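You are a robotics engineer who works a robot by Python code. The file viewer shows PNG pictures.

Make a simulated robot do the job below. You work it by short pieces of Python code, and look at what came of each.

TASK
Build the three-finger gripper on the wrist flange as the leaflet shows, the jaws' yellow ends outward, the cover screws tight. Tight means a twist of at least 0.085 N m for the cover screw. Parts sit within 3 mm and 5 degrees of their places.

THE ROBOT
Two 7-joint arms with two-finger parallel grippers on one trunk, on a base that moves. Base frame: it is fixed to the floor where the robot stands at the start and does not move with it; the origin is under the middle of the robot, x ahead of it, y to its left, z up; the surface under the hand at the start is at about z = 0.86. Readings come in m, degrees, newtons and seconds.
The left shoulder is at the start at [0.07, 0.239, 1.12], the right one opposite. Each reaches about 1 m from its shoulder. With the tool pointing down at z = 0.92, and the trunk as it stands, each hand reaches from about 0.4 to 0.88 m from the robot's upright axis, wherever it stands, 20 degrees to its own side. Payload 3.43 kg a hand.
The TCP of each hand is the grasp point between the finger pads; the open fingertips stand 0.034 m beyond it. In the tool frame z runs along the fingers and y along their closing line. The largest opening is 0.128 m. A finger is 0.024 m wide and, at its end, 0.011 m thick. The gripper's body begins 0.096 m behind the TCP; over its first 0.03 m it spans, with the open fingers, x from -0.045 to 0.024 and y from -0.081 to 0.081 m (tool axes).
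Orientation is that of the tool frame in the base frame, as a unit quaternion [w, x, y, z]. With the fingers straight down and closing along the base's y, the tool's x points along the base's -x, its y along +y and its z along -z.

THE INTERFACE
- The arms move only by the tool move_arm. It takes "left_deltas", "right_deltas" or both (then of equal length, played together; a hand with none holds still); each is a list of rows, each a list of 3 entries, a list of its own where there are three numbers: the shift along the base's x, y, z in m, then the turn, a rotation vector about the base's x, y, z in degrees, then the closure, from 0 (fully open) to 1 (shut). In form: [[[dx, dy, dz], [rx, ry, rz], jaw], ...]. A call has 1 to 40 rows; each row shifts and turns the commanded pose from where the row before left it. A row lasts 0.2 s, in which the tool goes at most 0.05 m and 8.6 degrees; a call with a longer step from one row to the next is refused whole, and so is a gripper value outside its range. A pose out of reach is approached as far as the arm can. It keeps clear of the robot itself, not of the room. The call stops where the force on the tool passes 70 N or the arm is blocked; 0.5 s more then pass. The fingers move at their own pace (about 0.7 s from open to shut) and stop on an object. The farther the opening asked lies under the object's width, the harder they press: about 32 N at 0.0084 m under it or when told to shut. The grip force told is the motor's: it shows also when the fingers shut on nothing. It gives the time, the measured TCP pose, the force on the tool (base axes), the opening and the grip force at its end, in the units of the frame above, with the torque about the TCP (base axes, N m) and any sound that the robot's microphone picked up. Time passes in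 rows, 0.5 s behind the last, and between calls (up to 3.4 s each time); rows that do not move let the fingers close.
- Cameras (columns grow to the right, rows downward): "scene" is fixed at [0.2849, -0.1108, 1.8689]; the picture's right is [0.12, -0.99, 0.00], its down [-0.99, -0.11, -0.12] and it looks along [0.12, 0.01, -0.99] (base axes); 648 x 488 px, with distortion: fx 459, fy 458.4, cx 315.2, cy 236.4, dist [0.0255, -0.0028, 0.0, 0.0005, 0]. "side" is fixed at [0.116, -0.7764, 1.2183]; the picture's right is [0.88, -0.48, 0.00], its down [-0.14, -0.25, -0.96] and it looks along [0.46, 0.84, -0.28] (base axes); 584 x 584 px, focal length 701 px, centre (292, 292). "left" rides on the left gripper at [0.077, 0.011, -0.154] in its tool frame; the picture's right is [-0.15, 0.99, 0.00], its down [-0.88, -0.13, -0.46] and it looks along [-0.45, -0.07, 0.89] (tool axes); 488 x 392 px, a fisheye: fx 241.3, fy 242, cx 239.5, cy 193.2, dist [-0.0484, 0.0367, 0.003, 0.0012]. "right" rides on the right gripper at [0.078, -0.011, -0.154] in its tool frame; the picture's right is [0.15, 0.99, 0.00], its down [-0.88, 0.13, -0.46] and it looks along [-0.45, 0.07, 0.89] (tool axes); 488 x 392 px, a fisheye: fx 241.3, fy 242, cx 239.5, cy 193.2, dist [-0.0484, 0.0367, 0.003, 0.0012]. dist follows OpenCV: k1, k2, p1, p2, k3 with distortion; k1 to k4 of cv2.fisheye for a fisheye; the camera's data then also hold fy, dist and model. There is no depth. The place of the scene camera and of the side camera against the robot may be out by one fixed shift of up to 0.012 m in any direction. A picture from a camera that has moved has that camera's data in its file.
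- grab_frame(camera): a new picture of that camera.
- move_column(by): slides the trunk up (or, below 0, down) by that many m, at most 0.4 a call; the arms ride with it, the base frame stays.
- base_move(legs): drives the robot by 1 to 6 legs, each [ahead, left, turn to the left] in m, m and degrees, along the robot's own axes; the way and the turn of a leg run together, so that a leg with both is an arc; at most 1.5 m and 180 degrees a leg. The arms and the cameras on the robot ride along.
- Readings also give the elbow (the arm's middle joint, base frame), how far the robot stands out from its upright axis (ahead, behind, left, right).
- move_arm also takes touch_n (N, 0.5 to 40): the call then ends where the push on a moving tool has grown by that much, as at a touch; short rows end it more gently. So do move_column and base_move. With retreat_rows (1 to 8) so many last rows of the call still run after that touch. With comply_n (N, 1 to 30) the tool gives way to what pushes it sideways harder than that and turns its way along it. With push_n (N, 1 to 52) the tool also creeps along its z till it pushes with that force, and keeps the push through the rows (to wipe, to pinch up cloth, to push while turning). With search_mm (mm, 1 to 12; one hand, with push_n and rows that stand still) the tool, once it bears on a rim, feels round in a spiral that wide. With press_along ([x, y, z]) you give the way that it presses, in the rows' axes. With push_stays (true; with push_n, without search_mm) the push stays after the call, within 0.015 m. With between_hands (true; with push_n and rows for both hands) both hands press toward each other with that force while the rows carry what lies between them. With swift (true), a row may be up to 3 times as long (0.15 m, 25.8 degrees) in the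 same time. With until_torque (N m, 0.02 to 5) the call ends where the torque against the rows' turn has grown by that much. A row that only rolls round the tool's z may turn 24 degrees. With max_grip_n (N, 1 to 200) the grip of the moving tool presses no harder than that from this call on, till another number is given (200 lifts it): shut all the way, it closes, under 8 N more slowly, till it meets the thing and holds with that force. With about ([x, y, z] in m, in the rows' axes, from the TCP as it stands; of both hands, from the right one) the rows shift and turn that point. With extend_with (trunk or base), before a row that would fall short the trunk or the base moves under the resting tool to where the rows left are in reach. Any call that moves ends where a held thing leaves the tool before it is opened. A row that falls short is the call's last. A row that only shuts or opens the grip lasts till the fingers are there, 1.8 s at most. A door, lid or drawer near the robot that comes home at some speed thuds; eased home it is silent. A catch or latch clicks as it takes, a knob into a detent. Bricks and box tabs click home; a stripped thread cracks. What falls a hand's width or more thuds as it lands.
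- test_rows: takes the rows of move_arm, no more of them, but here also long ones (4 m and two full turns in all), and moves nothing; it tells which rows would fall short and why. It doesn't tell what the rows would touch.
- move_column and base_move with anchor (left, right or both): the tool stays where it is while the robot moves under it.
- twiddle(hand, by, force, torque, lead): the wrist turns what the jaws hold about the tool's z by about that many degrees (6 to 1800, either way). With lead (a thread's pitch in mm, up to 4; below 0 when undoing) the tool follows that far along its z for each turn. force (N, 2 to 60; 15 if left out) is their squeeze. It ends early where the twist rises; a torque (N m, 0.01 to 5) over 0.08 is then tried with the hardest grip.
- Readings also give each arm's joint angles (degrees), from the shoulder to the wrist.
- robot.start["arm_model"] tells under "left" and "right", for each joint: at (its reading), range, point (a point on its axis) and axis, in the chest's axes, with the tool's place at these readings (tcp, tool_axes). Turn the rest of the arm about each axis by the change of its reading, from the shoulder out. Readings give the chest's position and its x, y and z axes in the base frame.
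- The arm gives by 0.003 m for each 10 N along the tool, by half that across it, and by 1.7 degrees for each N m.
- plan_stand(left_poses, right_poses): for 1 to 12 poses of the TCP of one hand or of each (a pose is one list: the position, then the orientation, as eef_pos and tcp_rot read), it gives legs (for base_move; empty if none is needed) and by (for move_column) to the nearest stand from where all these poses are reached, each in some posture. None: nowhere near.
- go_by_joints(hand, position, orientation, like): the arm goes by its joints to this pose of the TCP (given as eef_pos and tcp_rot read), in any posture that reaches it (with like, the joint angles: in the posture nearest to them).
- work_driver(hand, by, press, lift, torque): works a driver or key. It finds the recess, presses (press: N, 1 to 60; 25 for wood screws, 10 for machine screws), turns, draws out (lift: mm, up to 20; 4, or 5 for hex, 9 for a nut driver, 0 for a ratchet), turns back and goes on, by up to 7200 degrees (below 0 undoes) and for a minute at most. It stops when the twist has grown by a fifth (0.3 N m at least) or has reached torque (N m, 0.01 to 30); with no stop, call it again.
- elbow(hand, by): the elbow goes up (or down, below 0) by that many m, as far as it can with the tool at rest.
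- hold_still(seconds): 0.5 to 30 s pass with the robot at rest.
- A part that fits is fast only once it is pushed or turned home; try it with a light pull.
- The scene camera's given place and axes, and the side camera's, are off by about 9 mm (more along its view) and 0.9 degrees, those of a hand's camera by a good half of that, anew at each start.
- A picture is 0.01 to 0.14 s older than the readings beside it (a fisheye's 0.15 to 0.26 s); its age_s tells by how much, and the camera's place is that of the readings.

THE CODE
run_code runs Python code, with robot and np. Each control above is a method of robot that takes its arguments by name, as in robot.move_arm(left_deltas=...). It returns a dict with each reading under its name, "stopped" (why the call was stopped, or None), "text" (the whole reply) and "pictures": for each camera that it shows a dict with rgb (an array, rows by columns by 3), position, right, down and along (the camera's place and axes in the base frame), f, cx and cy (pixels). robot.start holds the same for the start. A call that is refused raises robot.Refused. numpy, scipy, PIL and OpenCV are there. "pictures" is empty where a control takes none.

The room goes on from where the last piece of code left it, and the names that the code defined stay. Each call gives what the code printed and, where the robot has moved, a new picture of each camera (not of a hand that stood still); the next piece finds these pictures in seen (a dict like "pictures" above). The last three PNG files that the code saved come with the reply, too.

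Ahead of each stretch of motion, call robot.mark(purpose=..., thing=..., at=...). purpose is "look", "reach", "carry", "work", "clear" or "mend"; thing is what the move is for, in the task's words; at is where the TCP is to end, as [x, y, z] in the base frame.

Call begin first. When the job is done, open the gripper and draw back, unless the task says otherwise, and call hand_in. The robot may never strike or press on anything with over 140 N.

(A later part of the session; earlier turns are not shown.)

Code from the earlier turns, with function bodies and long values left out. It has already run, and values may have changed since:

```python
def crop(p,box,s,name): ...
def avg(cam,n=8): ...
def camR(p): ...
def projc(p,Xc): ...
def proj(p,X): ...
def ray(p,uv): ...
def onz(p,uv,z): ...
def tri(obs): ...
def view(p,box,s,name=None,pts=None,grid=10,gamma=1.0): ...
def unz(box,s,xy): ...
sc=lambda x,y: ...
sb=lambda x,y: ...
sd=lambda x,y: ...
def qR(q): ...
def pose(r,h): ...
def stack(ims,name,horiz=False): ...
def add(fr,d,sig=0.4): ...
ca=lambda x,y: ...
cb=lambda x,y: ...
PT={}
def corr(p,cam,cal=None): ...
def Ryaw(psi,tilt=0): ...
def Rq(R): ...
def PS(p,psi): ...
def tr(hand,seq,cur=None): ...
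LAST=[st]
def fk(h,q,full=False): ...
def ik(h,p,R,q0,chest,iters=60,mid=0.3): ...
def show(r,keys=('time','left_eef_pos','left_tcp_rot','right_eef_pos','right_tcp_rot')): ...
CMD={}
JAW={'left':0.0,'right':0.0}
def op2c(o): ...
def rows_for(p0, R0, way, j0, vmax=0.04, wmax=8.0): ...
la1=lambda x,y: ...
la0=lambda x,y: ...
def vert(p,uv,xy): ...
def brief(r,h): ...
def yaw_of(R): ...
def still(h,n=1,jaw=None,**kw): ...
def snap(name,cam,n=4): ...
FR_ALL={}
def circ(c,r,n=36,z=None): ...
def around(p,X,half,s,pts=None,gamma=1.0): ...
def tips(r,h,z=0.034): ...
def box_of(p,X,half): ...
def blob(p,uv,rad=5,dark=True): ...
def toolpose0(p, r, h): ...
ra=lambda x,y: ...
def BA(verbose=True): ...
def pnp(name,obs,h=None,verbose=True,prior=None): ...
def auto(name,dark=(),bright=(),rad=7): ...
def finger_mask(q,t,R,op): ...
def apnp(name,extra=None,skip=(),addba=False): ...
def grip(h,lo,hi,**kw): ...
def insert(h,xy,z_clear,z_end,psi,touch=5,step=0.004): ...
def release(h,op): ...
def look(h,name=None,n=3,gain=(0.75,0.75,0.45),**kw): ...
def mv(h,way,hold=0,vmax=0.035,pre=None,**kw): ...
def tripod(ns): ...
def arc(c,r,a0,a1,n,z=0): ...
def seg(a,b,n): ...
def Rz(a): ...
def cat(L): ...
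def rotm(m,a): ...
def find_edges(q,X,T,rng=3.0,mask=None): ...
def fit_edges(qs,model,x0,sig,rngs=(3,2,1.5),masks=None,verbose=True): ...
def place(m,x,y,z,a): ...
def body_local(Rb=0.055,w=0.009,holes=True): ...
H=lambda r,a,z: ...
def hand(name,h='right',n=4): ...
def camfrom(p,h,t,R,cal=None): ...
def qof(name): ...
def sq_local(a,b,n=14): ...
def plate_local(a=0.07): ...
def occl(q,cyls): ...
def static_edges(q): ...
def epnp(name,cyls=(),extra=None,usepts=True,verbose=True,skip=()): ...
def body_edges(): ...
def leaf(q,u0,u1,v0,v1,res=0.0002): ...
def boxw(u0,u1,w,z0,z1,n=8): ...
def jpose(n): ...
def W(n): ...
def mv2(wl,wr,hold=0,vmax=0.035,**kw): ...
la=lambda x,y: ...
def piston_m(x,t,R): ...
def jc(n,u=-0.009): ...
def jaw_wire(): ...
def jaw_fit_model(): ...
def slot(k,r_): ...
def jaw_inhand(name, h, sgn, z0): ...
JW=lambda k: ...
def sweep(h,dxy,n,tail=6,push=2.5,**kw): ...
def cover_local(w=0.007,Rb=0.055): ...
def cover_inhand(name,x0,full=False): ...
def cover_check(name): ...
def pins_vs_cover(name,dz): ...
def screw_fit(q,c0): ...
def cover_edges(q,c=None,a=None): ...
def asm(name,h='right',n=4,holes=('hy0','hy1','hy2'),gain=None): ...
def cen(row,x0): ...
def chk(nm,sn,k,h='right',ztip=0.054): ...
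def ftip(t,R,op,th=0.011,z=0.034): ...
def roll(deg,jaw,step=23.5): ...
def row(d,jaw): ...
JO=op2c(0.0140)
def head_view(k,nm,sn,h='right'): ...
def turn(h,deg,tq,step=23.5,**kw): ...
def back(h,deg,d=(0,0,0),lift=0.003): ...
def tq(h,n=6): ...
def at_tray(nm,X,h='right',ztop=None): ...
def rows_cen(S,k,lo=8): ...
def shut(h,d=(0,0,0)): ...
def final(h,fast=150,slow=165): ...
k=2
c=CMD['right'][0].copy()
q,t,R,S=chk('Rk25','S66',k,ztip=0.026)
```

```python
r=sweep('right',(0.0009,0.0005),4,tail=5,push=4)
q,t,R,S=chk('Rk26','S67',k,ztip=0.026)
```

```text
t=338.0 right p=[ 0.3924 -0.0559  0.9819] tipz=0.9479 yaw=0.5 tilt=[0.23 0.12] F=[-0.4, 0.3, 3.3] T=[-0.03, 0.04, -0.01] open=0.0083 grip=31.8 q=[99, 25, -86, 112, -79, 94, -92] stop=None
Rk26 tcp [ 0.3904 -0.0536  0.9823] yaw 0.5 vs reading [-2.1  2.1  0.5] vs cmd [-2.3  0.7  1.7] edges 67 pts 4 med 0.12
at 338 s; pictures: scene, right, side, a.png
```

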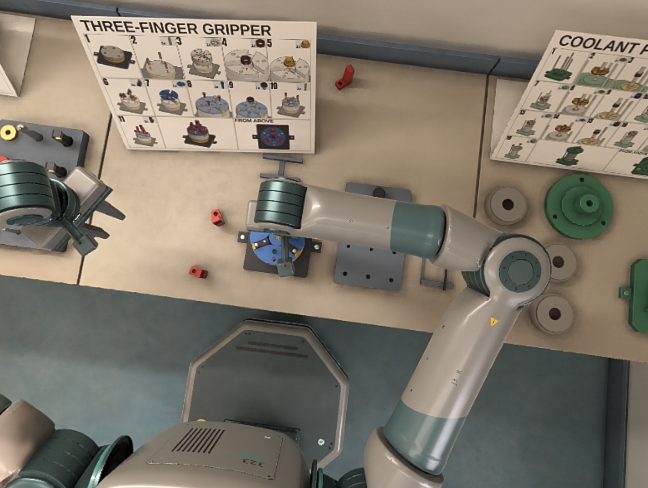

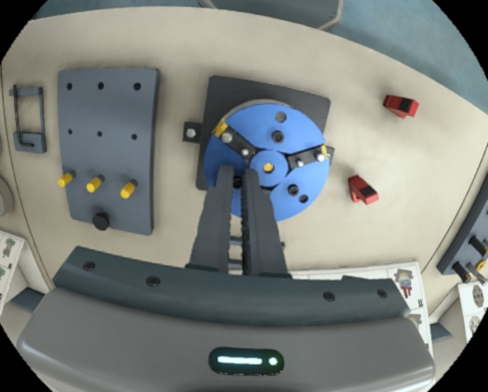

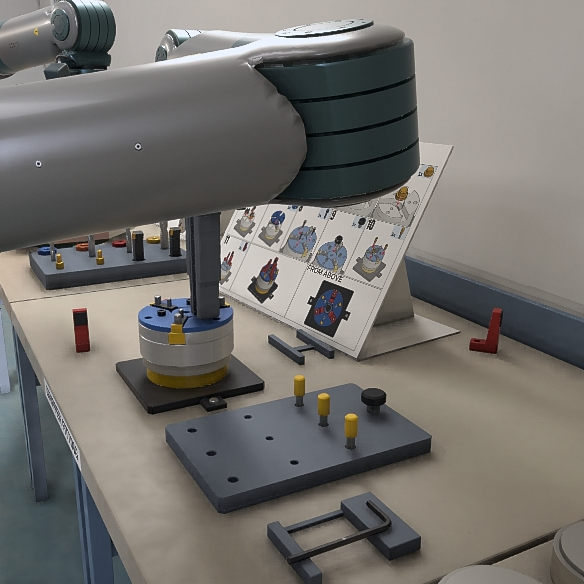

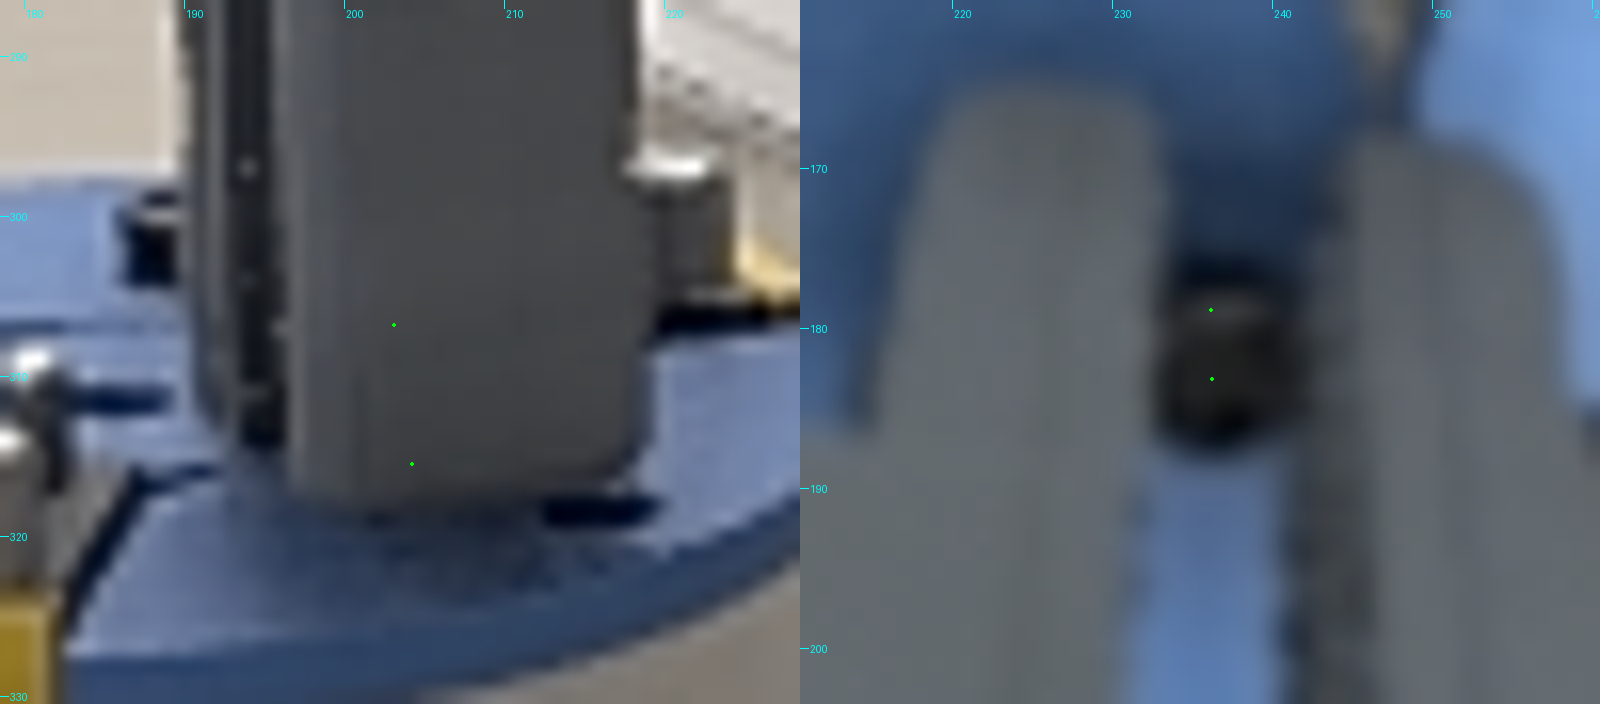

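```python
robot.mark(purpose='work',thing='third cover screw',at=[0.3915,-0.054,0.983])
back('right',66,d=(0,0,0.0035),lift=0.0)  if False else None
JAW['right']=JO
rows=row((0,0,0),JO)+row((0,0,0.004),JO)+roll(66,JO)
r=robot.move_arm(right_deltas=rows); LAST[0]=r; brief(r,'right'); CMD['right']=[CMD['right'][0]+[0,0,0.004],Ryaw(66)]
q,t,R,S=head_view(k,'Rk27','S68')
```

```text
t=339.9 right p=[ 0.3921 -0.0558  0.9835] tipz=0.9495 yaw=66.3 tilt=[0.25 0.03] F=[-0.7, -0.5, -0.6] T=[-0.03, -0.02, 0.02] open=0.0146 grip=0.0 q=[96, 24, -81, 112, -81, 98, -158] stop=None
Rk27 tcp [ 0.3919 -0.0547  0.9839] yaw 66.33 vs reading [-1.2  0.3  0.6] vs cmd [-0.8 -0.4 -0.7] edges 50 pts 2 med 0.32
at 340 s; pictures: scene, right, side, a.png
```

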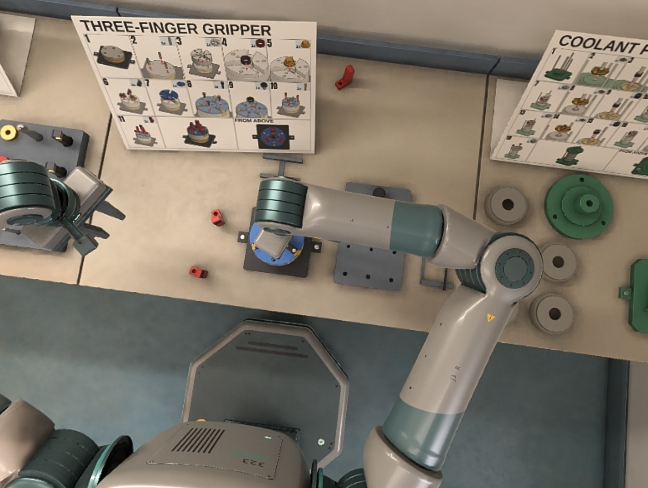

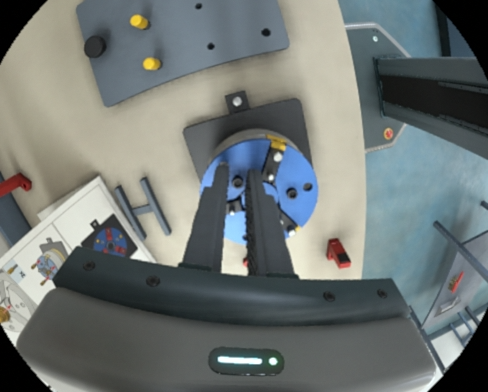

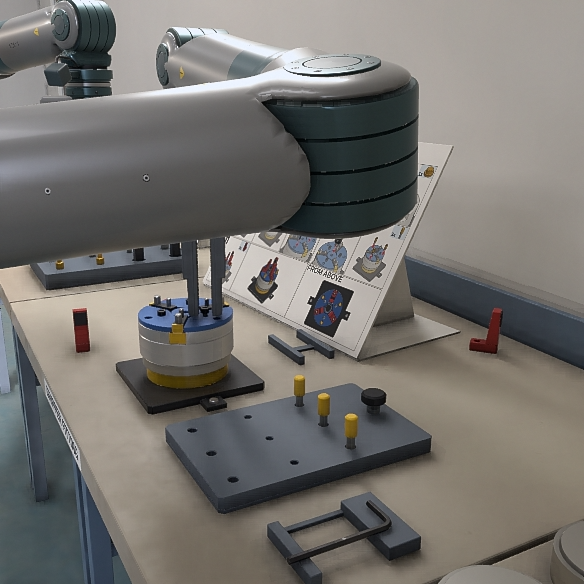

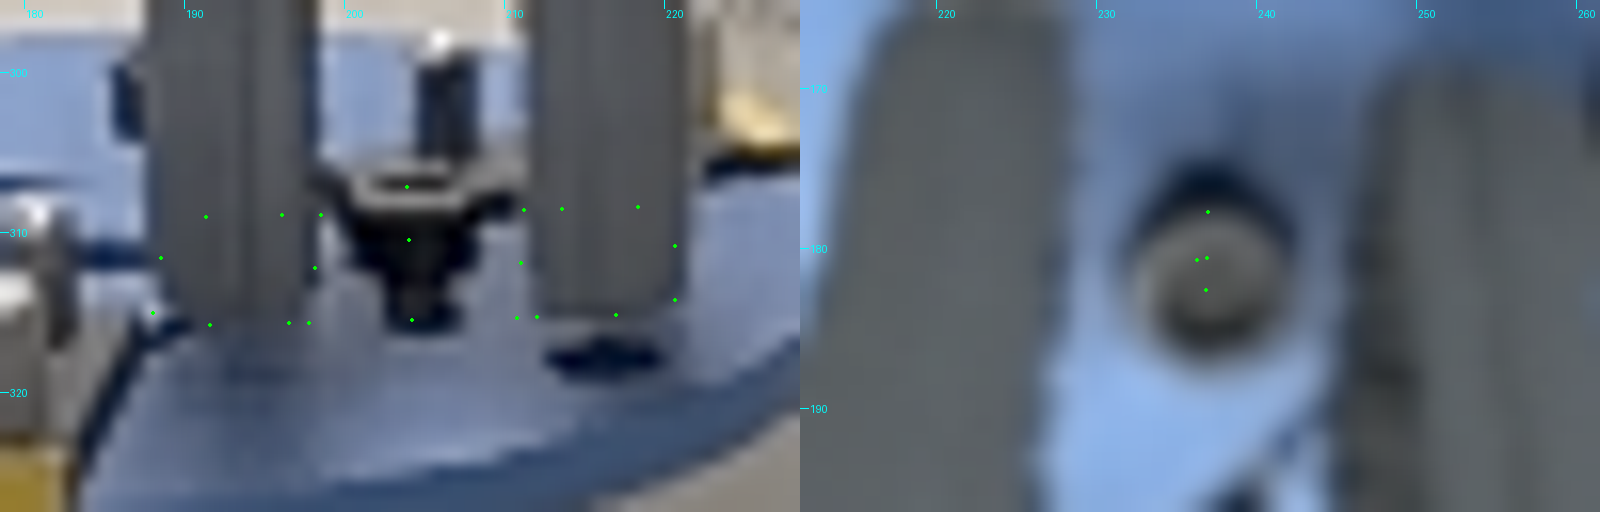

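```python
def zfix(h,nm,target):
    q,t,R=asm(nm,h); z=0.6*t[2]+0.4*LAST[0][h+'_eef_pos'][2]; e=target-z
    print('   z est',round(z,4)); return np.array([0,0,float(np.clip(e*0.8,-0.0015,0.0015)) if abs(e)>0.0007 else 0.0])
shut('right')
r=turn('right',312,0.08)
if not r['stopped']:
    back('right',312,d=(0,0,0.0004))
    q,t,R,S=head_view(k,'Rk28','S69')
```

```text
t=340.4 right p=[ 0.3916 -0.0558  0.9837] tipz=0.9497 yaw=66.3 tilt=[0.25 0.03] F=[-2.6, 0.2, -0.4] T=[-0.01, 0.0, -0.02] open=0.0086 grip=32.0 q=[96, 24, -81, 112, -81, 98, -158] stop=None
t=343.8 right p=[ 0.392  -0.0562  0.9831] tipz=0.9491 yaw=114.0 tilt=[0.12 0.19] F=[2.0, -1.7, -0.2] T=[-0.07, -0.03, -0.02] open=0.0085 grip=32.2 q=[116, 23, -107, 112, -70, 76, 149] stop=None
t=348.0 right p=[ 0.392  -0.0553  0.984 ] tipz=0.9500 yaw=66.3 tilt=[ 0.32 -0.07] F=[-0.5, -0.1, -0.6] T=[-0.02, 0.01, -0.03] open=0.0146 grip=0.0 q=[96, 24, -81, 112, -81, 98, -158] stop=None
Rk28 tcp [ 0.3919 -0.0548  0.9848] yaw 66.29 vs reading [-0.4  0.3  1. ] vs cmd [-0.8 -0.5 -0.2] edges 49 pts 2 med 0.21
at 348 s; pictures: scene, side, a.png
```

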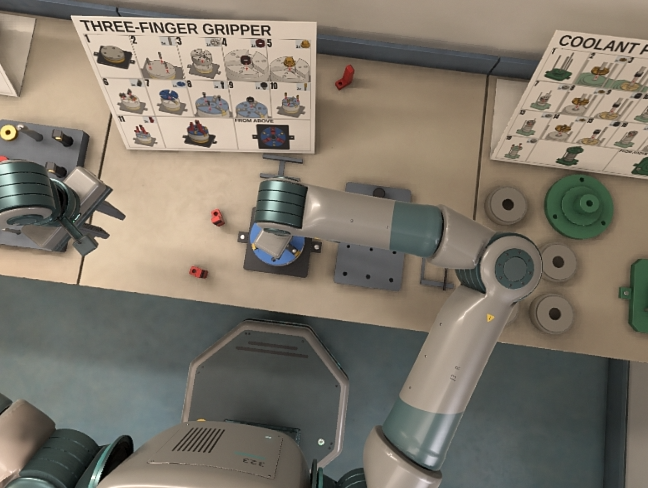

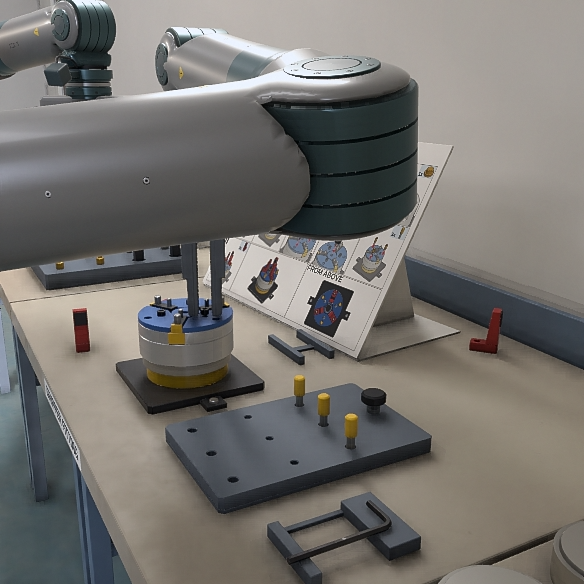

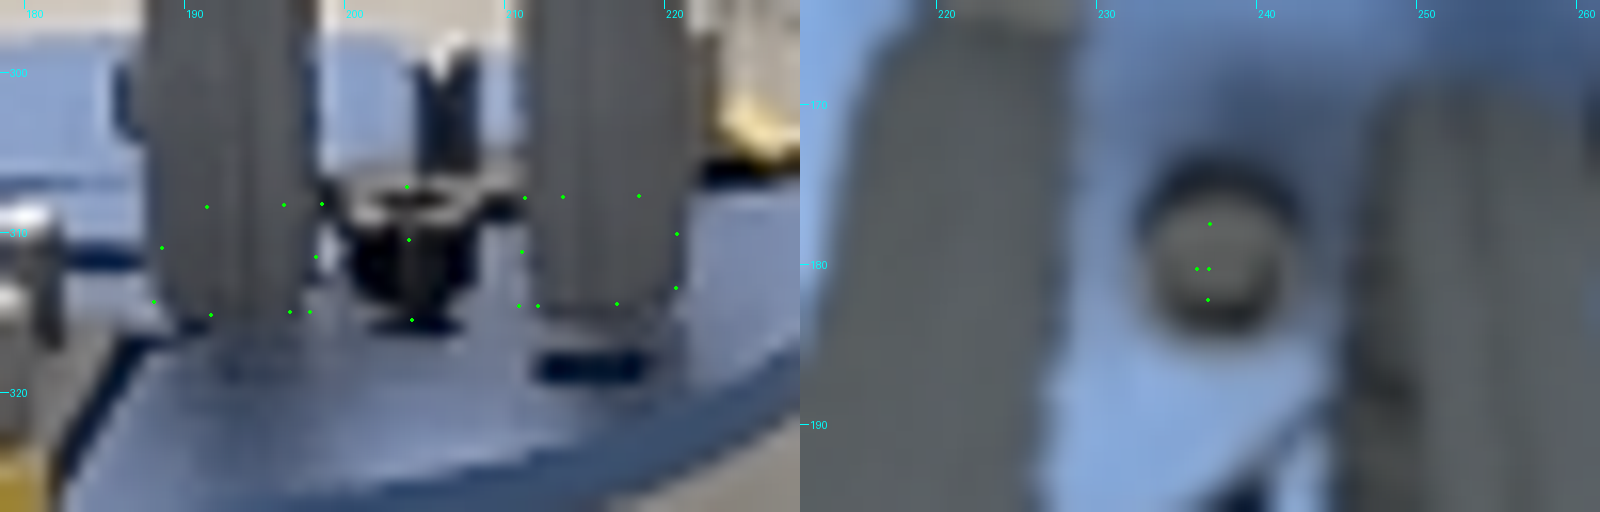

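```python
d=np.zeros(3)
for i in range(3):
    shut('right',d)
    r=turn('right',312,0.08)
    if r['stopped']: break
    back('right',312)
    d=zfix('right','Rk29_%d'%i,0.9840)
q,t,R,S=head_view(k,'Rk30','S70')
```

```text
t=348.6 right p=[ 0.3917 -0.0552  0.9843] tipz=0.9503 yaw=66.3 tilt=[ 0.32 -0.07] F=[-1.0, 0.8, -0.3] T=[0.03, 0.02, 0.0] open=0.0085 grip=31.7 q=[96, 24, -81, 112, -81, 98, -158] stop=None
t=352.0 right p=[ 0.392  -0.0549  0.9842] tipz=0.9502 yaw=114.1 tilt=[0.38 0.16] F=[-0.2, 0.6, 0.1] T=[-0.01, -0.05, 0.01] open=0.0084 grip=31.7 q=[116, 23, -107, 112, -69, 76, 149] stop=None
t=356.1 right p=[ 0.3926 -0.0564  0.983 ] tipz=0.9490 yaw=66.3 tilt=[ 0.38 -0.16] F=[-0.5, -0.2, -0.2] T=[-0.01, -0.01, -0.03] open=0.0136 grip=0.1 q=[96, 25, -81, 112, -81, 98, -158] stop=None
Rk29_0 tcp [ 0.3919 -0.0553  0.9855] yaw 66.32 vs reading [-1.1  1.   1.9] vs cmd [-0.8 -1.   0.5] edges 49 pts 2 med 0.22
   z est 0.9845
t=356.7 right p=[ 0.3927 -0.0561  0.9827] tipz=0.9487 yaw=66.3 tilt=[ 0.48 -0.1 ] F=[-1.7, 0.5, 2.1] T=[0.03, 0.02, -0.01] open=0.0085 grip=32.1 q=[96, 25, -81, 112, -81, 98, -158] stop=None
t=360.1 right p=[ 0.3906 -0.0553  0.9836] tipz=0.9496 yaw=114.1 tilt=[ 0.61 -0.12] F=[2.9, 2.4, -0.4] T=[-0.01, -0.08, 0.04] open=0.0085 grip=32.1 q=[115, 24, -105, 113, -70, 77, 149] stop=None
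t=364.2 right p=[ 0.3931 -0.0567  0.984 ] tipz=0.9500 yaw=66.2 tilt=[ 0.38 -0.16] F=[0.1, 0.4, 0.2] T=[0.0, 0.01, 0.01] open=0.014 grip=0.1 q=[95, 24, -80, 112, -81, 99, -157] stop=None
Rk29_1 tcp [ 0.3919 -0.0552  0.9857] yaw 66.32 vs reading [-1.3  1.2  1.7] vs cmd [-0.8 -0.9  0.7] edges 48 pts 2 med 0.22
   z est 0.985
t=364.9 right p=[ 0.3929 -0.0564  0.9837] tipz=0.9497 yaw=66.2 tilt=[ 0.16 -0.03] F=[-0.4, -0.8, 2.3] T=[-0.06, 0.0, 0.0] open=0.0087 grip=32.2 q=[95, 24, -80, 112, -81, 99, -157] stop=None
t=368.3 right p=[ 0.3907 -0.0541  0.9839] tipz=0.9499 yaw=114.2 tilt=[0.12 0.19] F=[0.4, -2.2, -0.6] T=[-0.01, -0.02, 0.02] open=0.0087 grip=31.2 q=[114, 24, -104, 112, -71, 78, 150] stop=None
t=372.4 right p=[ 0.3911 -0.0546  0.9837] tipz=0.9497 yaw=66.3 tilt=[0.29 0.19] F=[0.4, 0.3, -1.0] T=[-0.02, -0.01, -0.03] open=0.0136 grip=0.0 q=[95, 24, -79, 112, -81, 100, -158] stop=None
Rk29_2 tcp [ 0.3919 -0.0549  0.9846] yaw 66.25 vs reading [-0.1 -0.5  0.6] vs cmd [-0.8 -0.6  0.4] edges 48 pts 2 med 0.37
   z est 0.9842
Rk30 tcp [ 0.3919 -0.0549  0.9846] yaw 66.25 vs reading [-0.1 -0.5  0.6] vs cmd [-0.8 -0.6  0.3] edges 48 pts 2 med 0.39
at 372 s; pictures: scene, side, a.png
```

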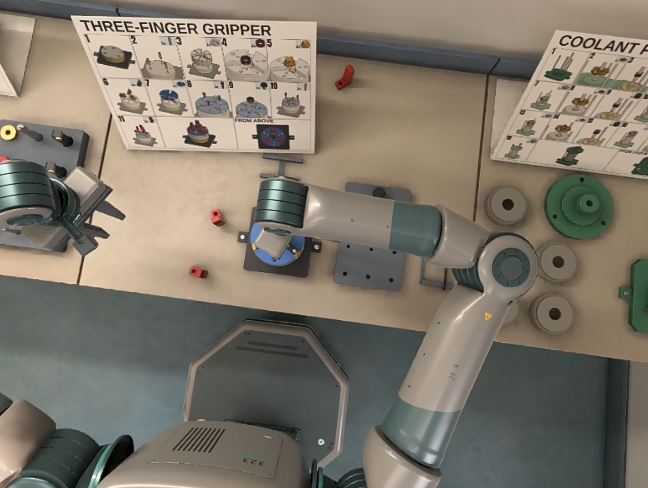

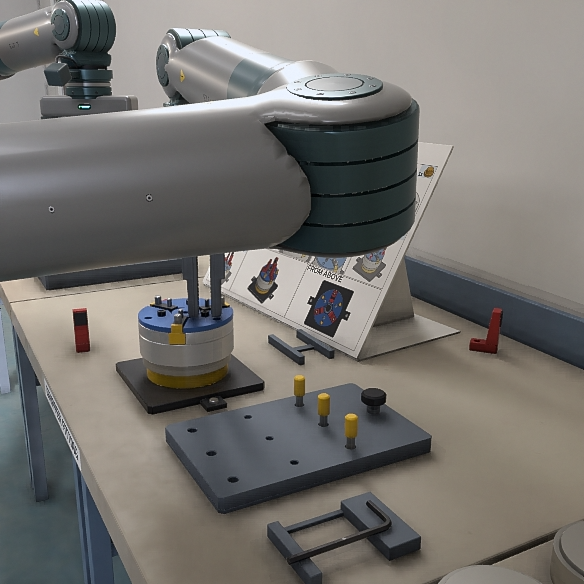

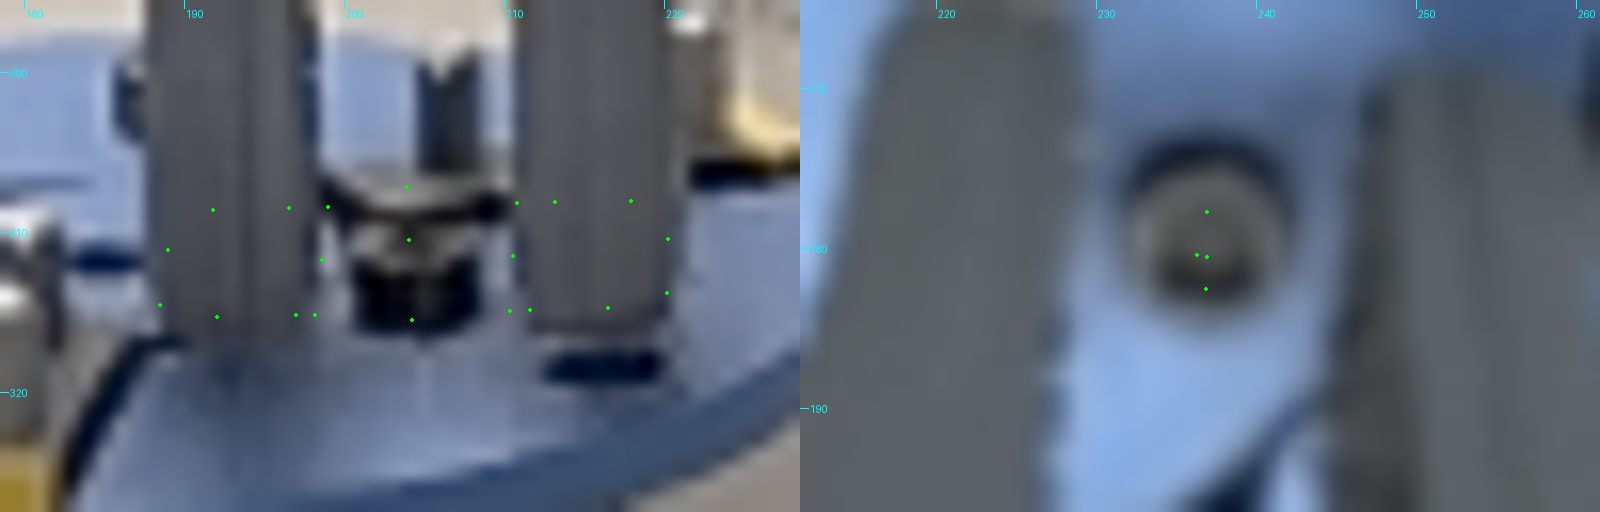

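```python
r=final('right',fast=117,slow=170)
q,t,R,S=head_view(k,'Rk31','S71')
```

```text
t=372.9 right p=[ 0.392  -0.0569  0.9829] tipz=0.9489 yaw=66.4 tilt=[ 0.22 -0.13] F=[-0.2, -0.4, -0.7] T=[0.01, 0.01, 0.02] open=0.0079 grip=32.0 q=[95, 24, -79, 112, -82, 100, -157] stop=None
t=377.9 right p=[ 0.3918 -0.0573  0.9826] tipz=0.9486 yaw=-129.7 tilt=[-0.14  0.57] F=[-1.1, 0.6, -0.5] T=[0.02, 0.0, -0.07] open=0.0076 grip=32.1 q=[104, 25, -92, 112, -76, 90, 36] stop=stopped in row 22 (right hand): the torque grew by the amount asked; the commanded pose is now the measured one
   stopped in row 22 (right hand): the torque grew by the amount asked; the commanded pose is now the measured one
t=379.0 right p=[ 0.3917 -0.0573  0.9826] tipz=0.9486 yaw=-134.2 tilt=[-0.22  0.53] F=[-0.1, -1.3, -0.4] T=[0.03, -0.04, 0.08] open=0.0076 grip=32.0 q=[104, 25, -92, 112, -76, 89, 41] stop=None
t=380.0 right p=[ 0.3918 -0.0572  0.9826] tipz=0.9486 yaw=-139.1 tilt=[-0.31  0.5 ] F=[-0.8, 0.6, 0.1] T=[0.01, 0.0, 0.12] open=0.0077 grip=31.8 q=[105, 25, -92, 112, -76, 89, 46] stop=None
t=381.0 right p=[ 0.392  -0.0571  0.9826] tipz=0.9486 yaw=-144.4 tilt=[-0.1   0.69] F=[-3.1, 0.7, -0.4] T=[0.0, 0.07, 0.22] open=0.0077 grip=31.6 q=[105, 25, -92, 112, -76, 89, 50] stop=None
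Rk31 tcp [ 0.3925 -0.054   0.9854] yaw -144.22 vs reading [-0.   1.8  3.2] vs cmd [-0.2  0.3  1.2] edges 54 pts 1 med 0.37
at 381 s; pictures: scene, right, side, a.png
```

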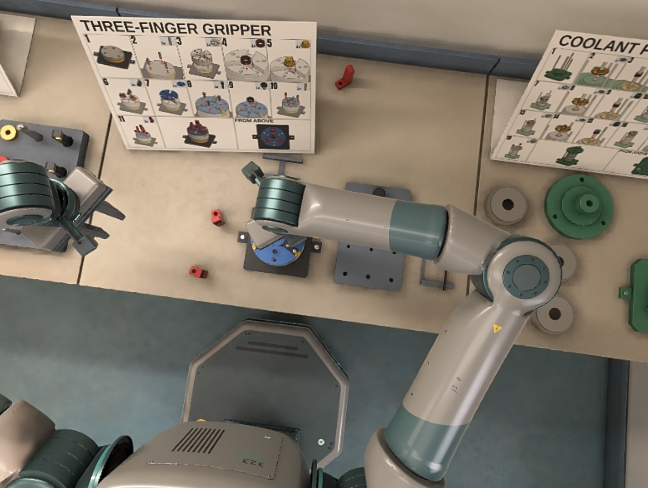

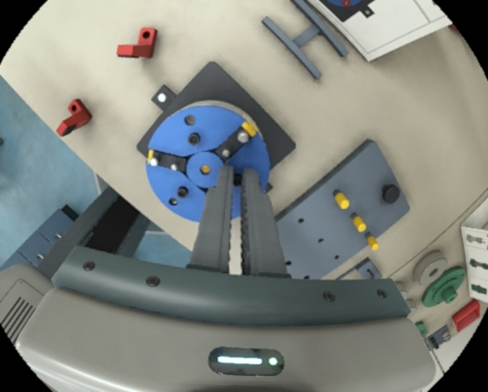

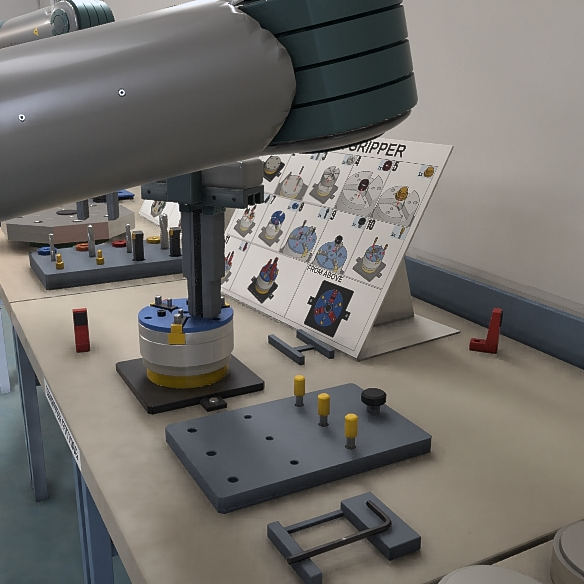

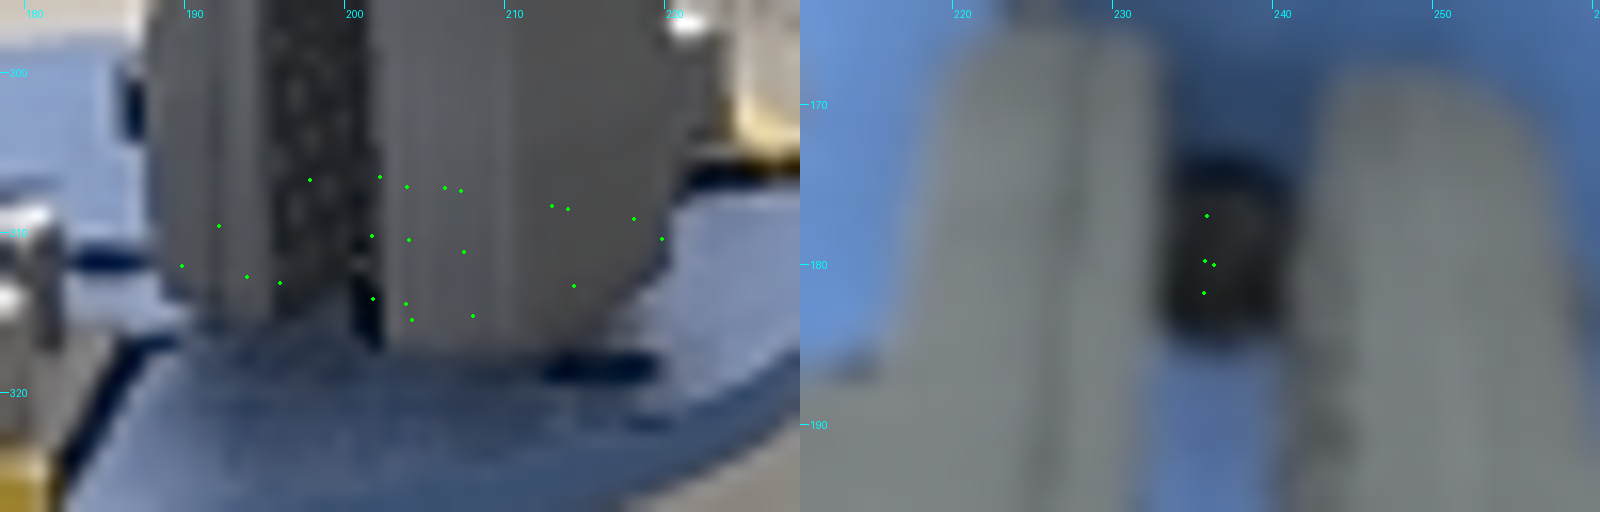

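```python
print({k_:np.round(v,4) for k_,v in PT.items()})
print([(n,v[0]) for n,v in FR_ALL.items()][:40])
Sx=corr(FR_ALL['S71'][1],'side')
a=view(Sx,(285,365,400,460),10,gamma=0.7); a.save('a.png')
b=view(Sx,(200,225,400,345),8); b.save('b.png')
```

```text
{'bh_L': array([ 0.6294, -0.1404,  0.8998]), 'bh_R': array([ 0.6152, -0.2171,  0.8998]), 'bh_far': array([ 0.6888, -0.1911,  0.8998]), 'bs_L': array([ 0.6348, -0.1554,  0.8997]), 'bs_R': array([ 0.6257, -0.205 ,  0.8997]), 'bs_far': array([ 0.6733, -0.1884,  0.8998]), 'cover': array([0.352 , 0.2476, 0.866 ]), 'cs_L': array([0.332 , 0.2683, 0.8661]), 'cs_R': array([0.3441, 0.2196, 0.866 ]), 'cs_far': array([0.3804, 0.2543, 0.866 ]), 'cv_L': array([0.3209, 0.2801, 0.8661]), 'cv_R': array([0.3396, 0.2045, 0.8661]), 'cv_far': array([0.3957, 0.2585, 0.866 ]), 'dow1': array([ 0.3254, -0.1785,  0.893 ]), 'dow2': array([ 0.325 , -0.2283,  0.893 ]), 'dow3': array([ 0.3242, -0.2785,  0.8931]), 'fh_L': array([0.3594, 0.0025, 0.899 ]), 'fh_R': array([ 0.3589, -0.0598,  0.8989]), 'fh_far': array([ 0.4132, -0.0293,  0.899 ]), 'jA_big': array([ 0.4849, -0.0147,  0.8917]), 'jA_sm': array([ 0.4881, -0.0325,  0.8917]), 'jB_big': array([ 0.3943, -0.3226,  0.8918]), 'jB_sm': array([ 0.3769, -0.327 ,  0.8917]), 'knob': array([ 0.5043, -0.2305,  0.8966]), 'piston': array([0.4805, 0.1811, 0.8786]), 'scr1': array([ 0.3853, -0.1793,  0.8899]), 'scr2': array([ 0.3847, -0.2292,  0.8899]), 'scr3': array([ 0.3839, -0.2792,  0.8899]), 'spring': array([ 0.514 , -0.3393,  0.8744]), 'tabL': array([0.3784, 0.0533, 0.8684]), 'tabR': array([ 0.3762, -0.1109,  0.8683]), 'y1': array([ 0.4452, -0.1799,  0.9075]), 'y2': array([ 0.4446, -0.2298,  0.9075]), 'y3': array([ 0.4438, -0.2798,  0.9074]), 'f1_h': array([0.4221, 0.1175, 0.8721]), 'f2_h': array([0.2921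, 0.1454, 0.8721]), 'f3_h': array([ 0.7533, -0.119 ,  0.8721]), 'jC_big': array([0.4722, 0.3403, 0.8917]), 'jC_sm': array([0.4684, 0.3573, 0.8917]), 'th1': array([ 0.3255, -0.1786,  0.8756]), 'th2': array([ 0.3251, -0.2287,  0.8756]), 'th3': array([ 0.3243, -0.2784,  0.8756]), 'hy0': array([0.4   , 0.01  , 0.9457]), 'hs0': array([ 0.3919, -0.0037,  0.9457]), 'hy1': array([ 0.3321, -0.0282,  0.9457]), 'hs1': array([ 0.3481, -0.0284,  0.9457]), 'hy2': array([ 0.3992, -0.0679,  0.9457]), 'hs2': array([ 0.3913, -0.054 ,  0.9457])}
[('R4', 'right'), ('S4', 'side'), ('R5', 'right'), ('S5', 'side'), ('C0', 'scene'), ('S0', 'side'), ('R0', 'right'), ('L0', 'left'), ('R1', 'right'), ('L1', 'left'), ('S1', 'side'), ('L2', 'left'), ('R3', 'right'), ('S3', 'side'), ('R6', 'right'), ('S6', 'side'), ('R7', 'right'), ('S7', 'side'), ('S8', 'side'), ('R8', 'right'), ('S9', 'side'), ('R9', 'right'), ('S10', 'side'), ('S11', 'side'), ('R11', 'right'), ('S12', 'side'), ('R12', 'right'), ('Rt39.3', 'right'), ('S13', 'side'), ('Rt40.1', 'right'), ('Rt43.8', 'right'), ('S14', 'side'), ('Rt46.8', 'right'), ('Rt47.7', 'right'), ('Rt48.7', 'right'), ('Rt52.4', 'right'), ('Rt54.1', 'right'), ('S15', 'side'), ('Rt60.1', 'right'), ('Rt61.0', 'right')]
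at 381 s; pictures: a.png, b.png
```

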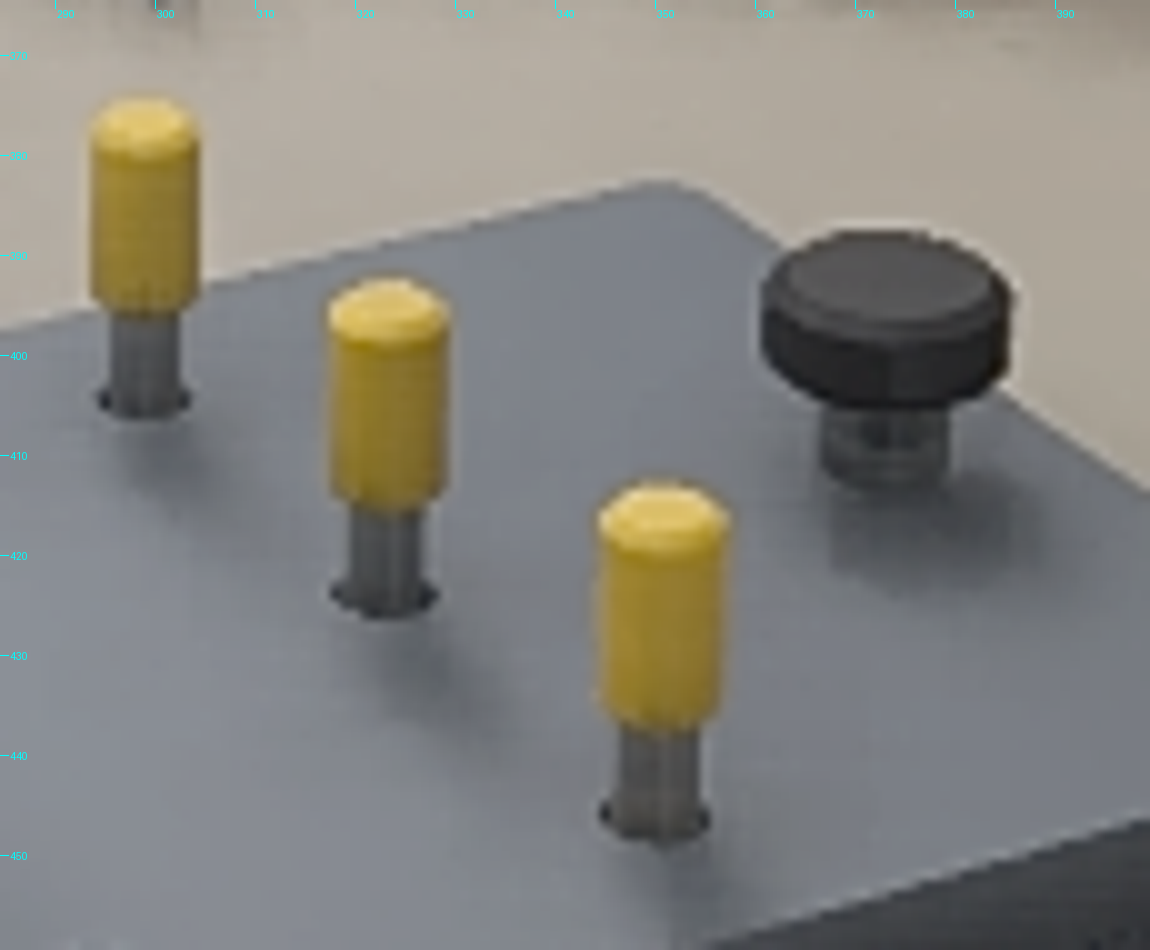

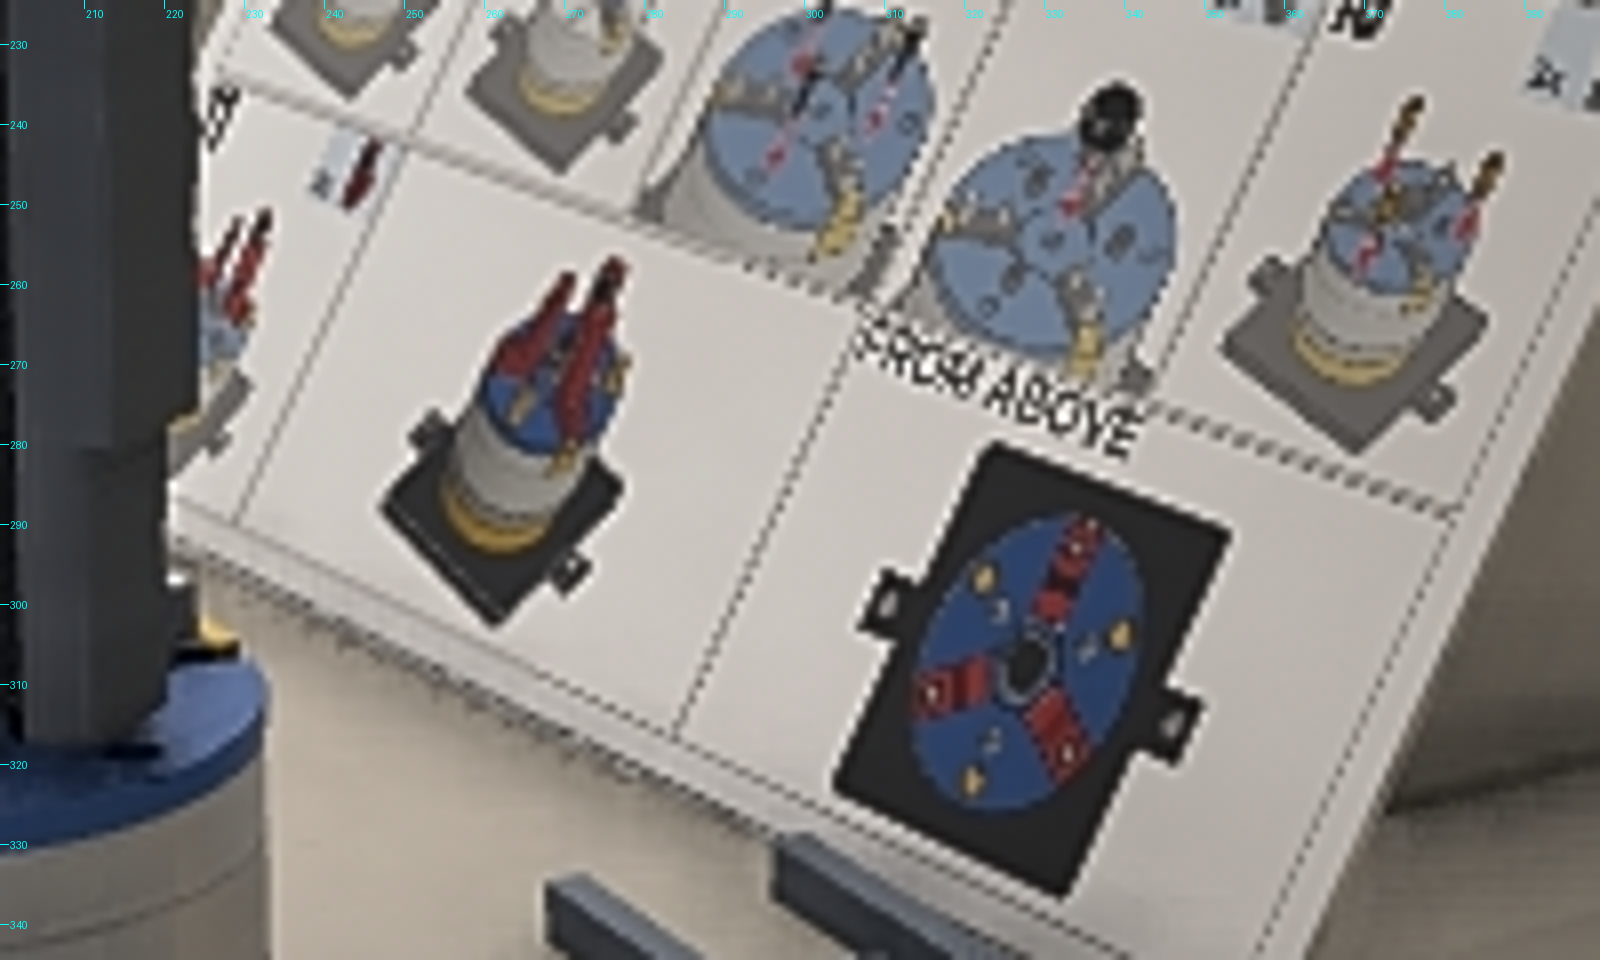

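```python
CMD['right']=[np.array([0.3918,-0.0570,0.9828]),Ryaw(-144.7)]
robot.mark(purpose='clear',thing='third cover screw',at=[0.392,-0.057,1.0])
release('right',0.0125)
robot.mark(purpose='reach',thing='black knob',at=[0.5043,-0.2305,0.9236])
r=mv('right',[((0.392,-0.057,1.001),-141,None),((0.440,-0.125,1.008),-80,op2c(0.040)),((0.498,-0.220,0.985),-15,None),((0.5043,-0.2308,0.958),0,None),((0.5043,-0.2308,0.940),0,None,0.008)],hold=1)
X=np.array([0.5043,-0.2305,0.8962]); q,t,R=at_tray('Rn1',X)
def disc_fit(q,c0,rad,dz=0.0015,span=(80,280),sig=(.001,.001,.0001)):
    def mdl(x):
        v=q['position']-x[:3]; a=np.degrees(np.arctan2(v[1],v[0]))
        return arc(x[:2],rad,a+span[0],a+span[1],20,x[2]-dz)
    return fit_edges(q,mdl,c0,list(sig),rngs=(3,1.5))
Xf=disc_fit(q,X,0.013); print('knob in tool mm',np.round(R.T@(Xf-t)*1e3,1))
ring=lambda c,rad,z: np.array([[c[0]+rad*np.cos(a),c[1]+rad*np.sin(a),z] for a in np.linspace(0,6.28,24)])
around(q,X,(40,35),12,pts=np.r_[ring(Xf,0.013,0.8947),ring(Xf,0.013,0.8872),[t+R@np.array([0,0,t[2]-X[2]])]],gamma=0.7).save('a.png')
```

```text
t=381.6 right p=[ 0.3921 -0.0562  0.9826] tipz=0.9486 yaw=-144.5 tilt=[-0.07  0.22] F=[0.2, -0.3, -0.3] T=[-0.03, -0.04, -0.02] open=0.0126 grip=0.0 q=[105, 25, -92, 112, -76, 89, 51] stop=None
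t=387.4 right p=[ 0.5039 -0.2307  0.9412] tipz=0.9072 yaw=0.2 tilt=[ 0.   -0.23] F=[0.8, 0.0, 0.1] T=[0.02, 0.01, 0.02] open=0.0402 grip=0.1 q=[93, 41, -85, 98, -87, 96, -123] stop=None
   meas-cmd mm [-0.4  0.1  1.2]
Rn1 tcp [ 0.5044 -0.2304  0.9399] yaw 0.37 vs reading [ 0.3 -0.3 -0.9] vs cmd [ 0.1  0.4 -0.1] edges 41 pts 1 med 0.08
fit [ 0.5061 -0.2303  0.8962] n 20 med res px 0.1
knob in tool mm [-1.5  0.1 43.7]
at 387 s; pictures: scene, right, side, a.png
```

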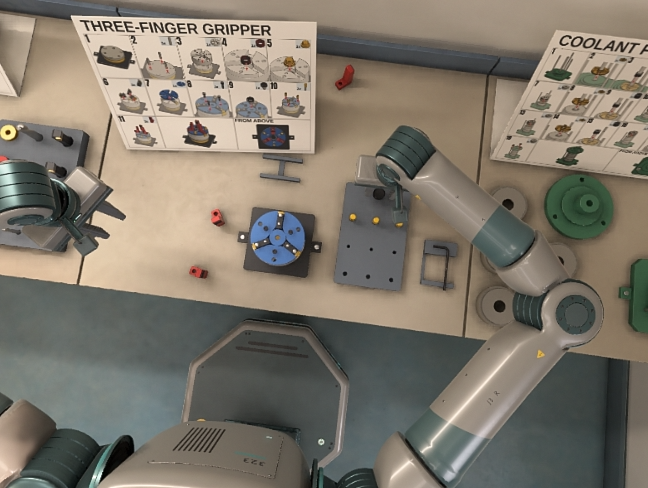

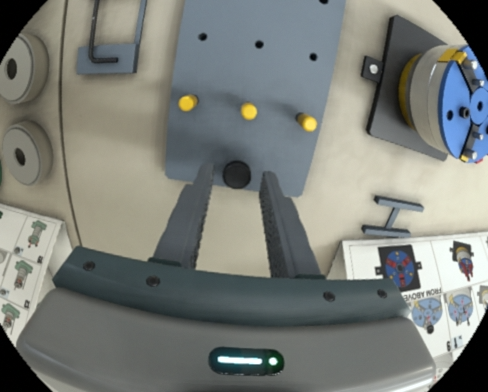

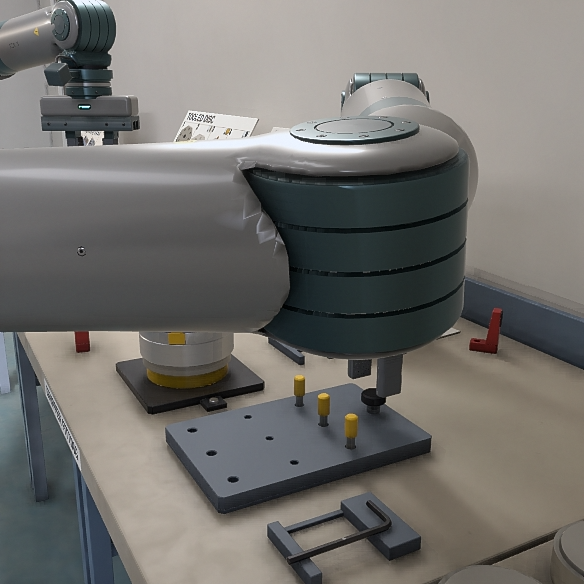

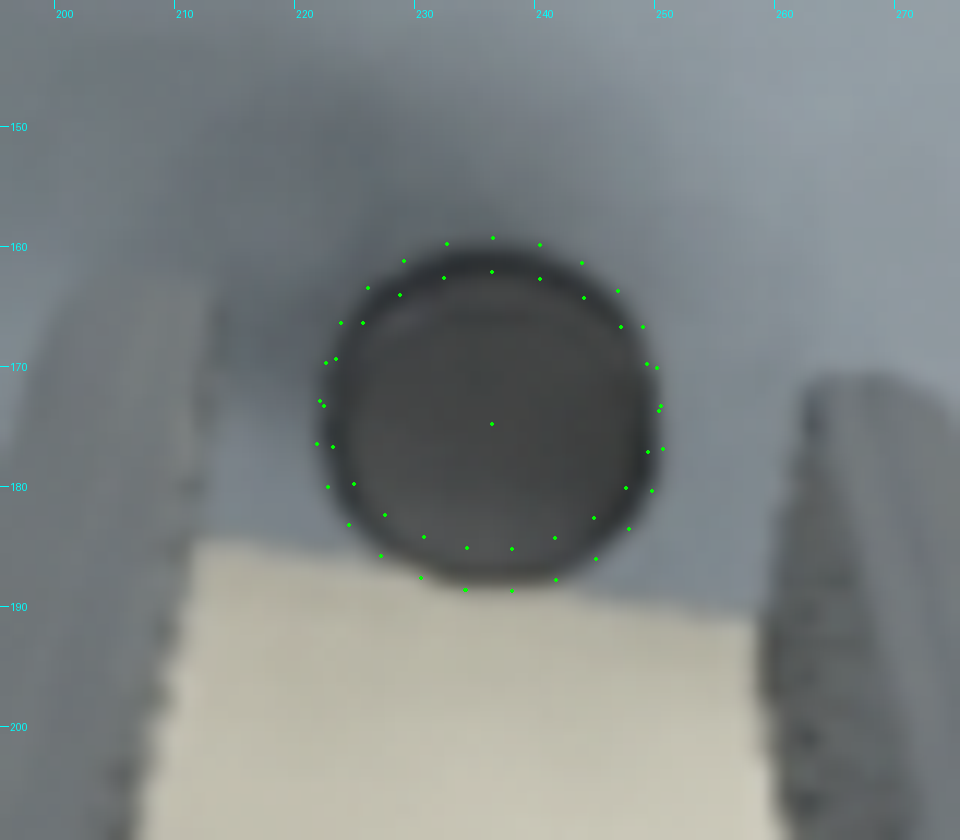

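```python
Sx=corr(FR_ALL['S71'][1],'side')
for x_,z_ in((0.5045,0.8962),(0.5061,0.8962),(0.5053,0.8975)):
    print(proj(Sx,np.array([[x_,-0.2304,z_],[x_,-0.2304,0.8756]])).round(2).tolist())
c=(0.5050,-0.2304)
around(Sx,np.array([*c,0.888]),(22,20),22,pts=np.r_[ring(c,0.0115,0.8966),ring(c,0.013,0.8951),ring(c,0.013,0.8876),ring(c,0.0068,0.8756)],gamma=0.6).save('a.png')
```

```text
[[373.15, 393.01], [372.41, 411.16]]
[[374.43, 392.7], [373.67, 410.83]]
[[373.84, 391.7], [373.04, 410.99]]
at 387 s; pictures: a.png
```

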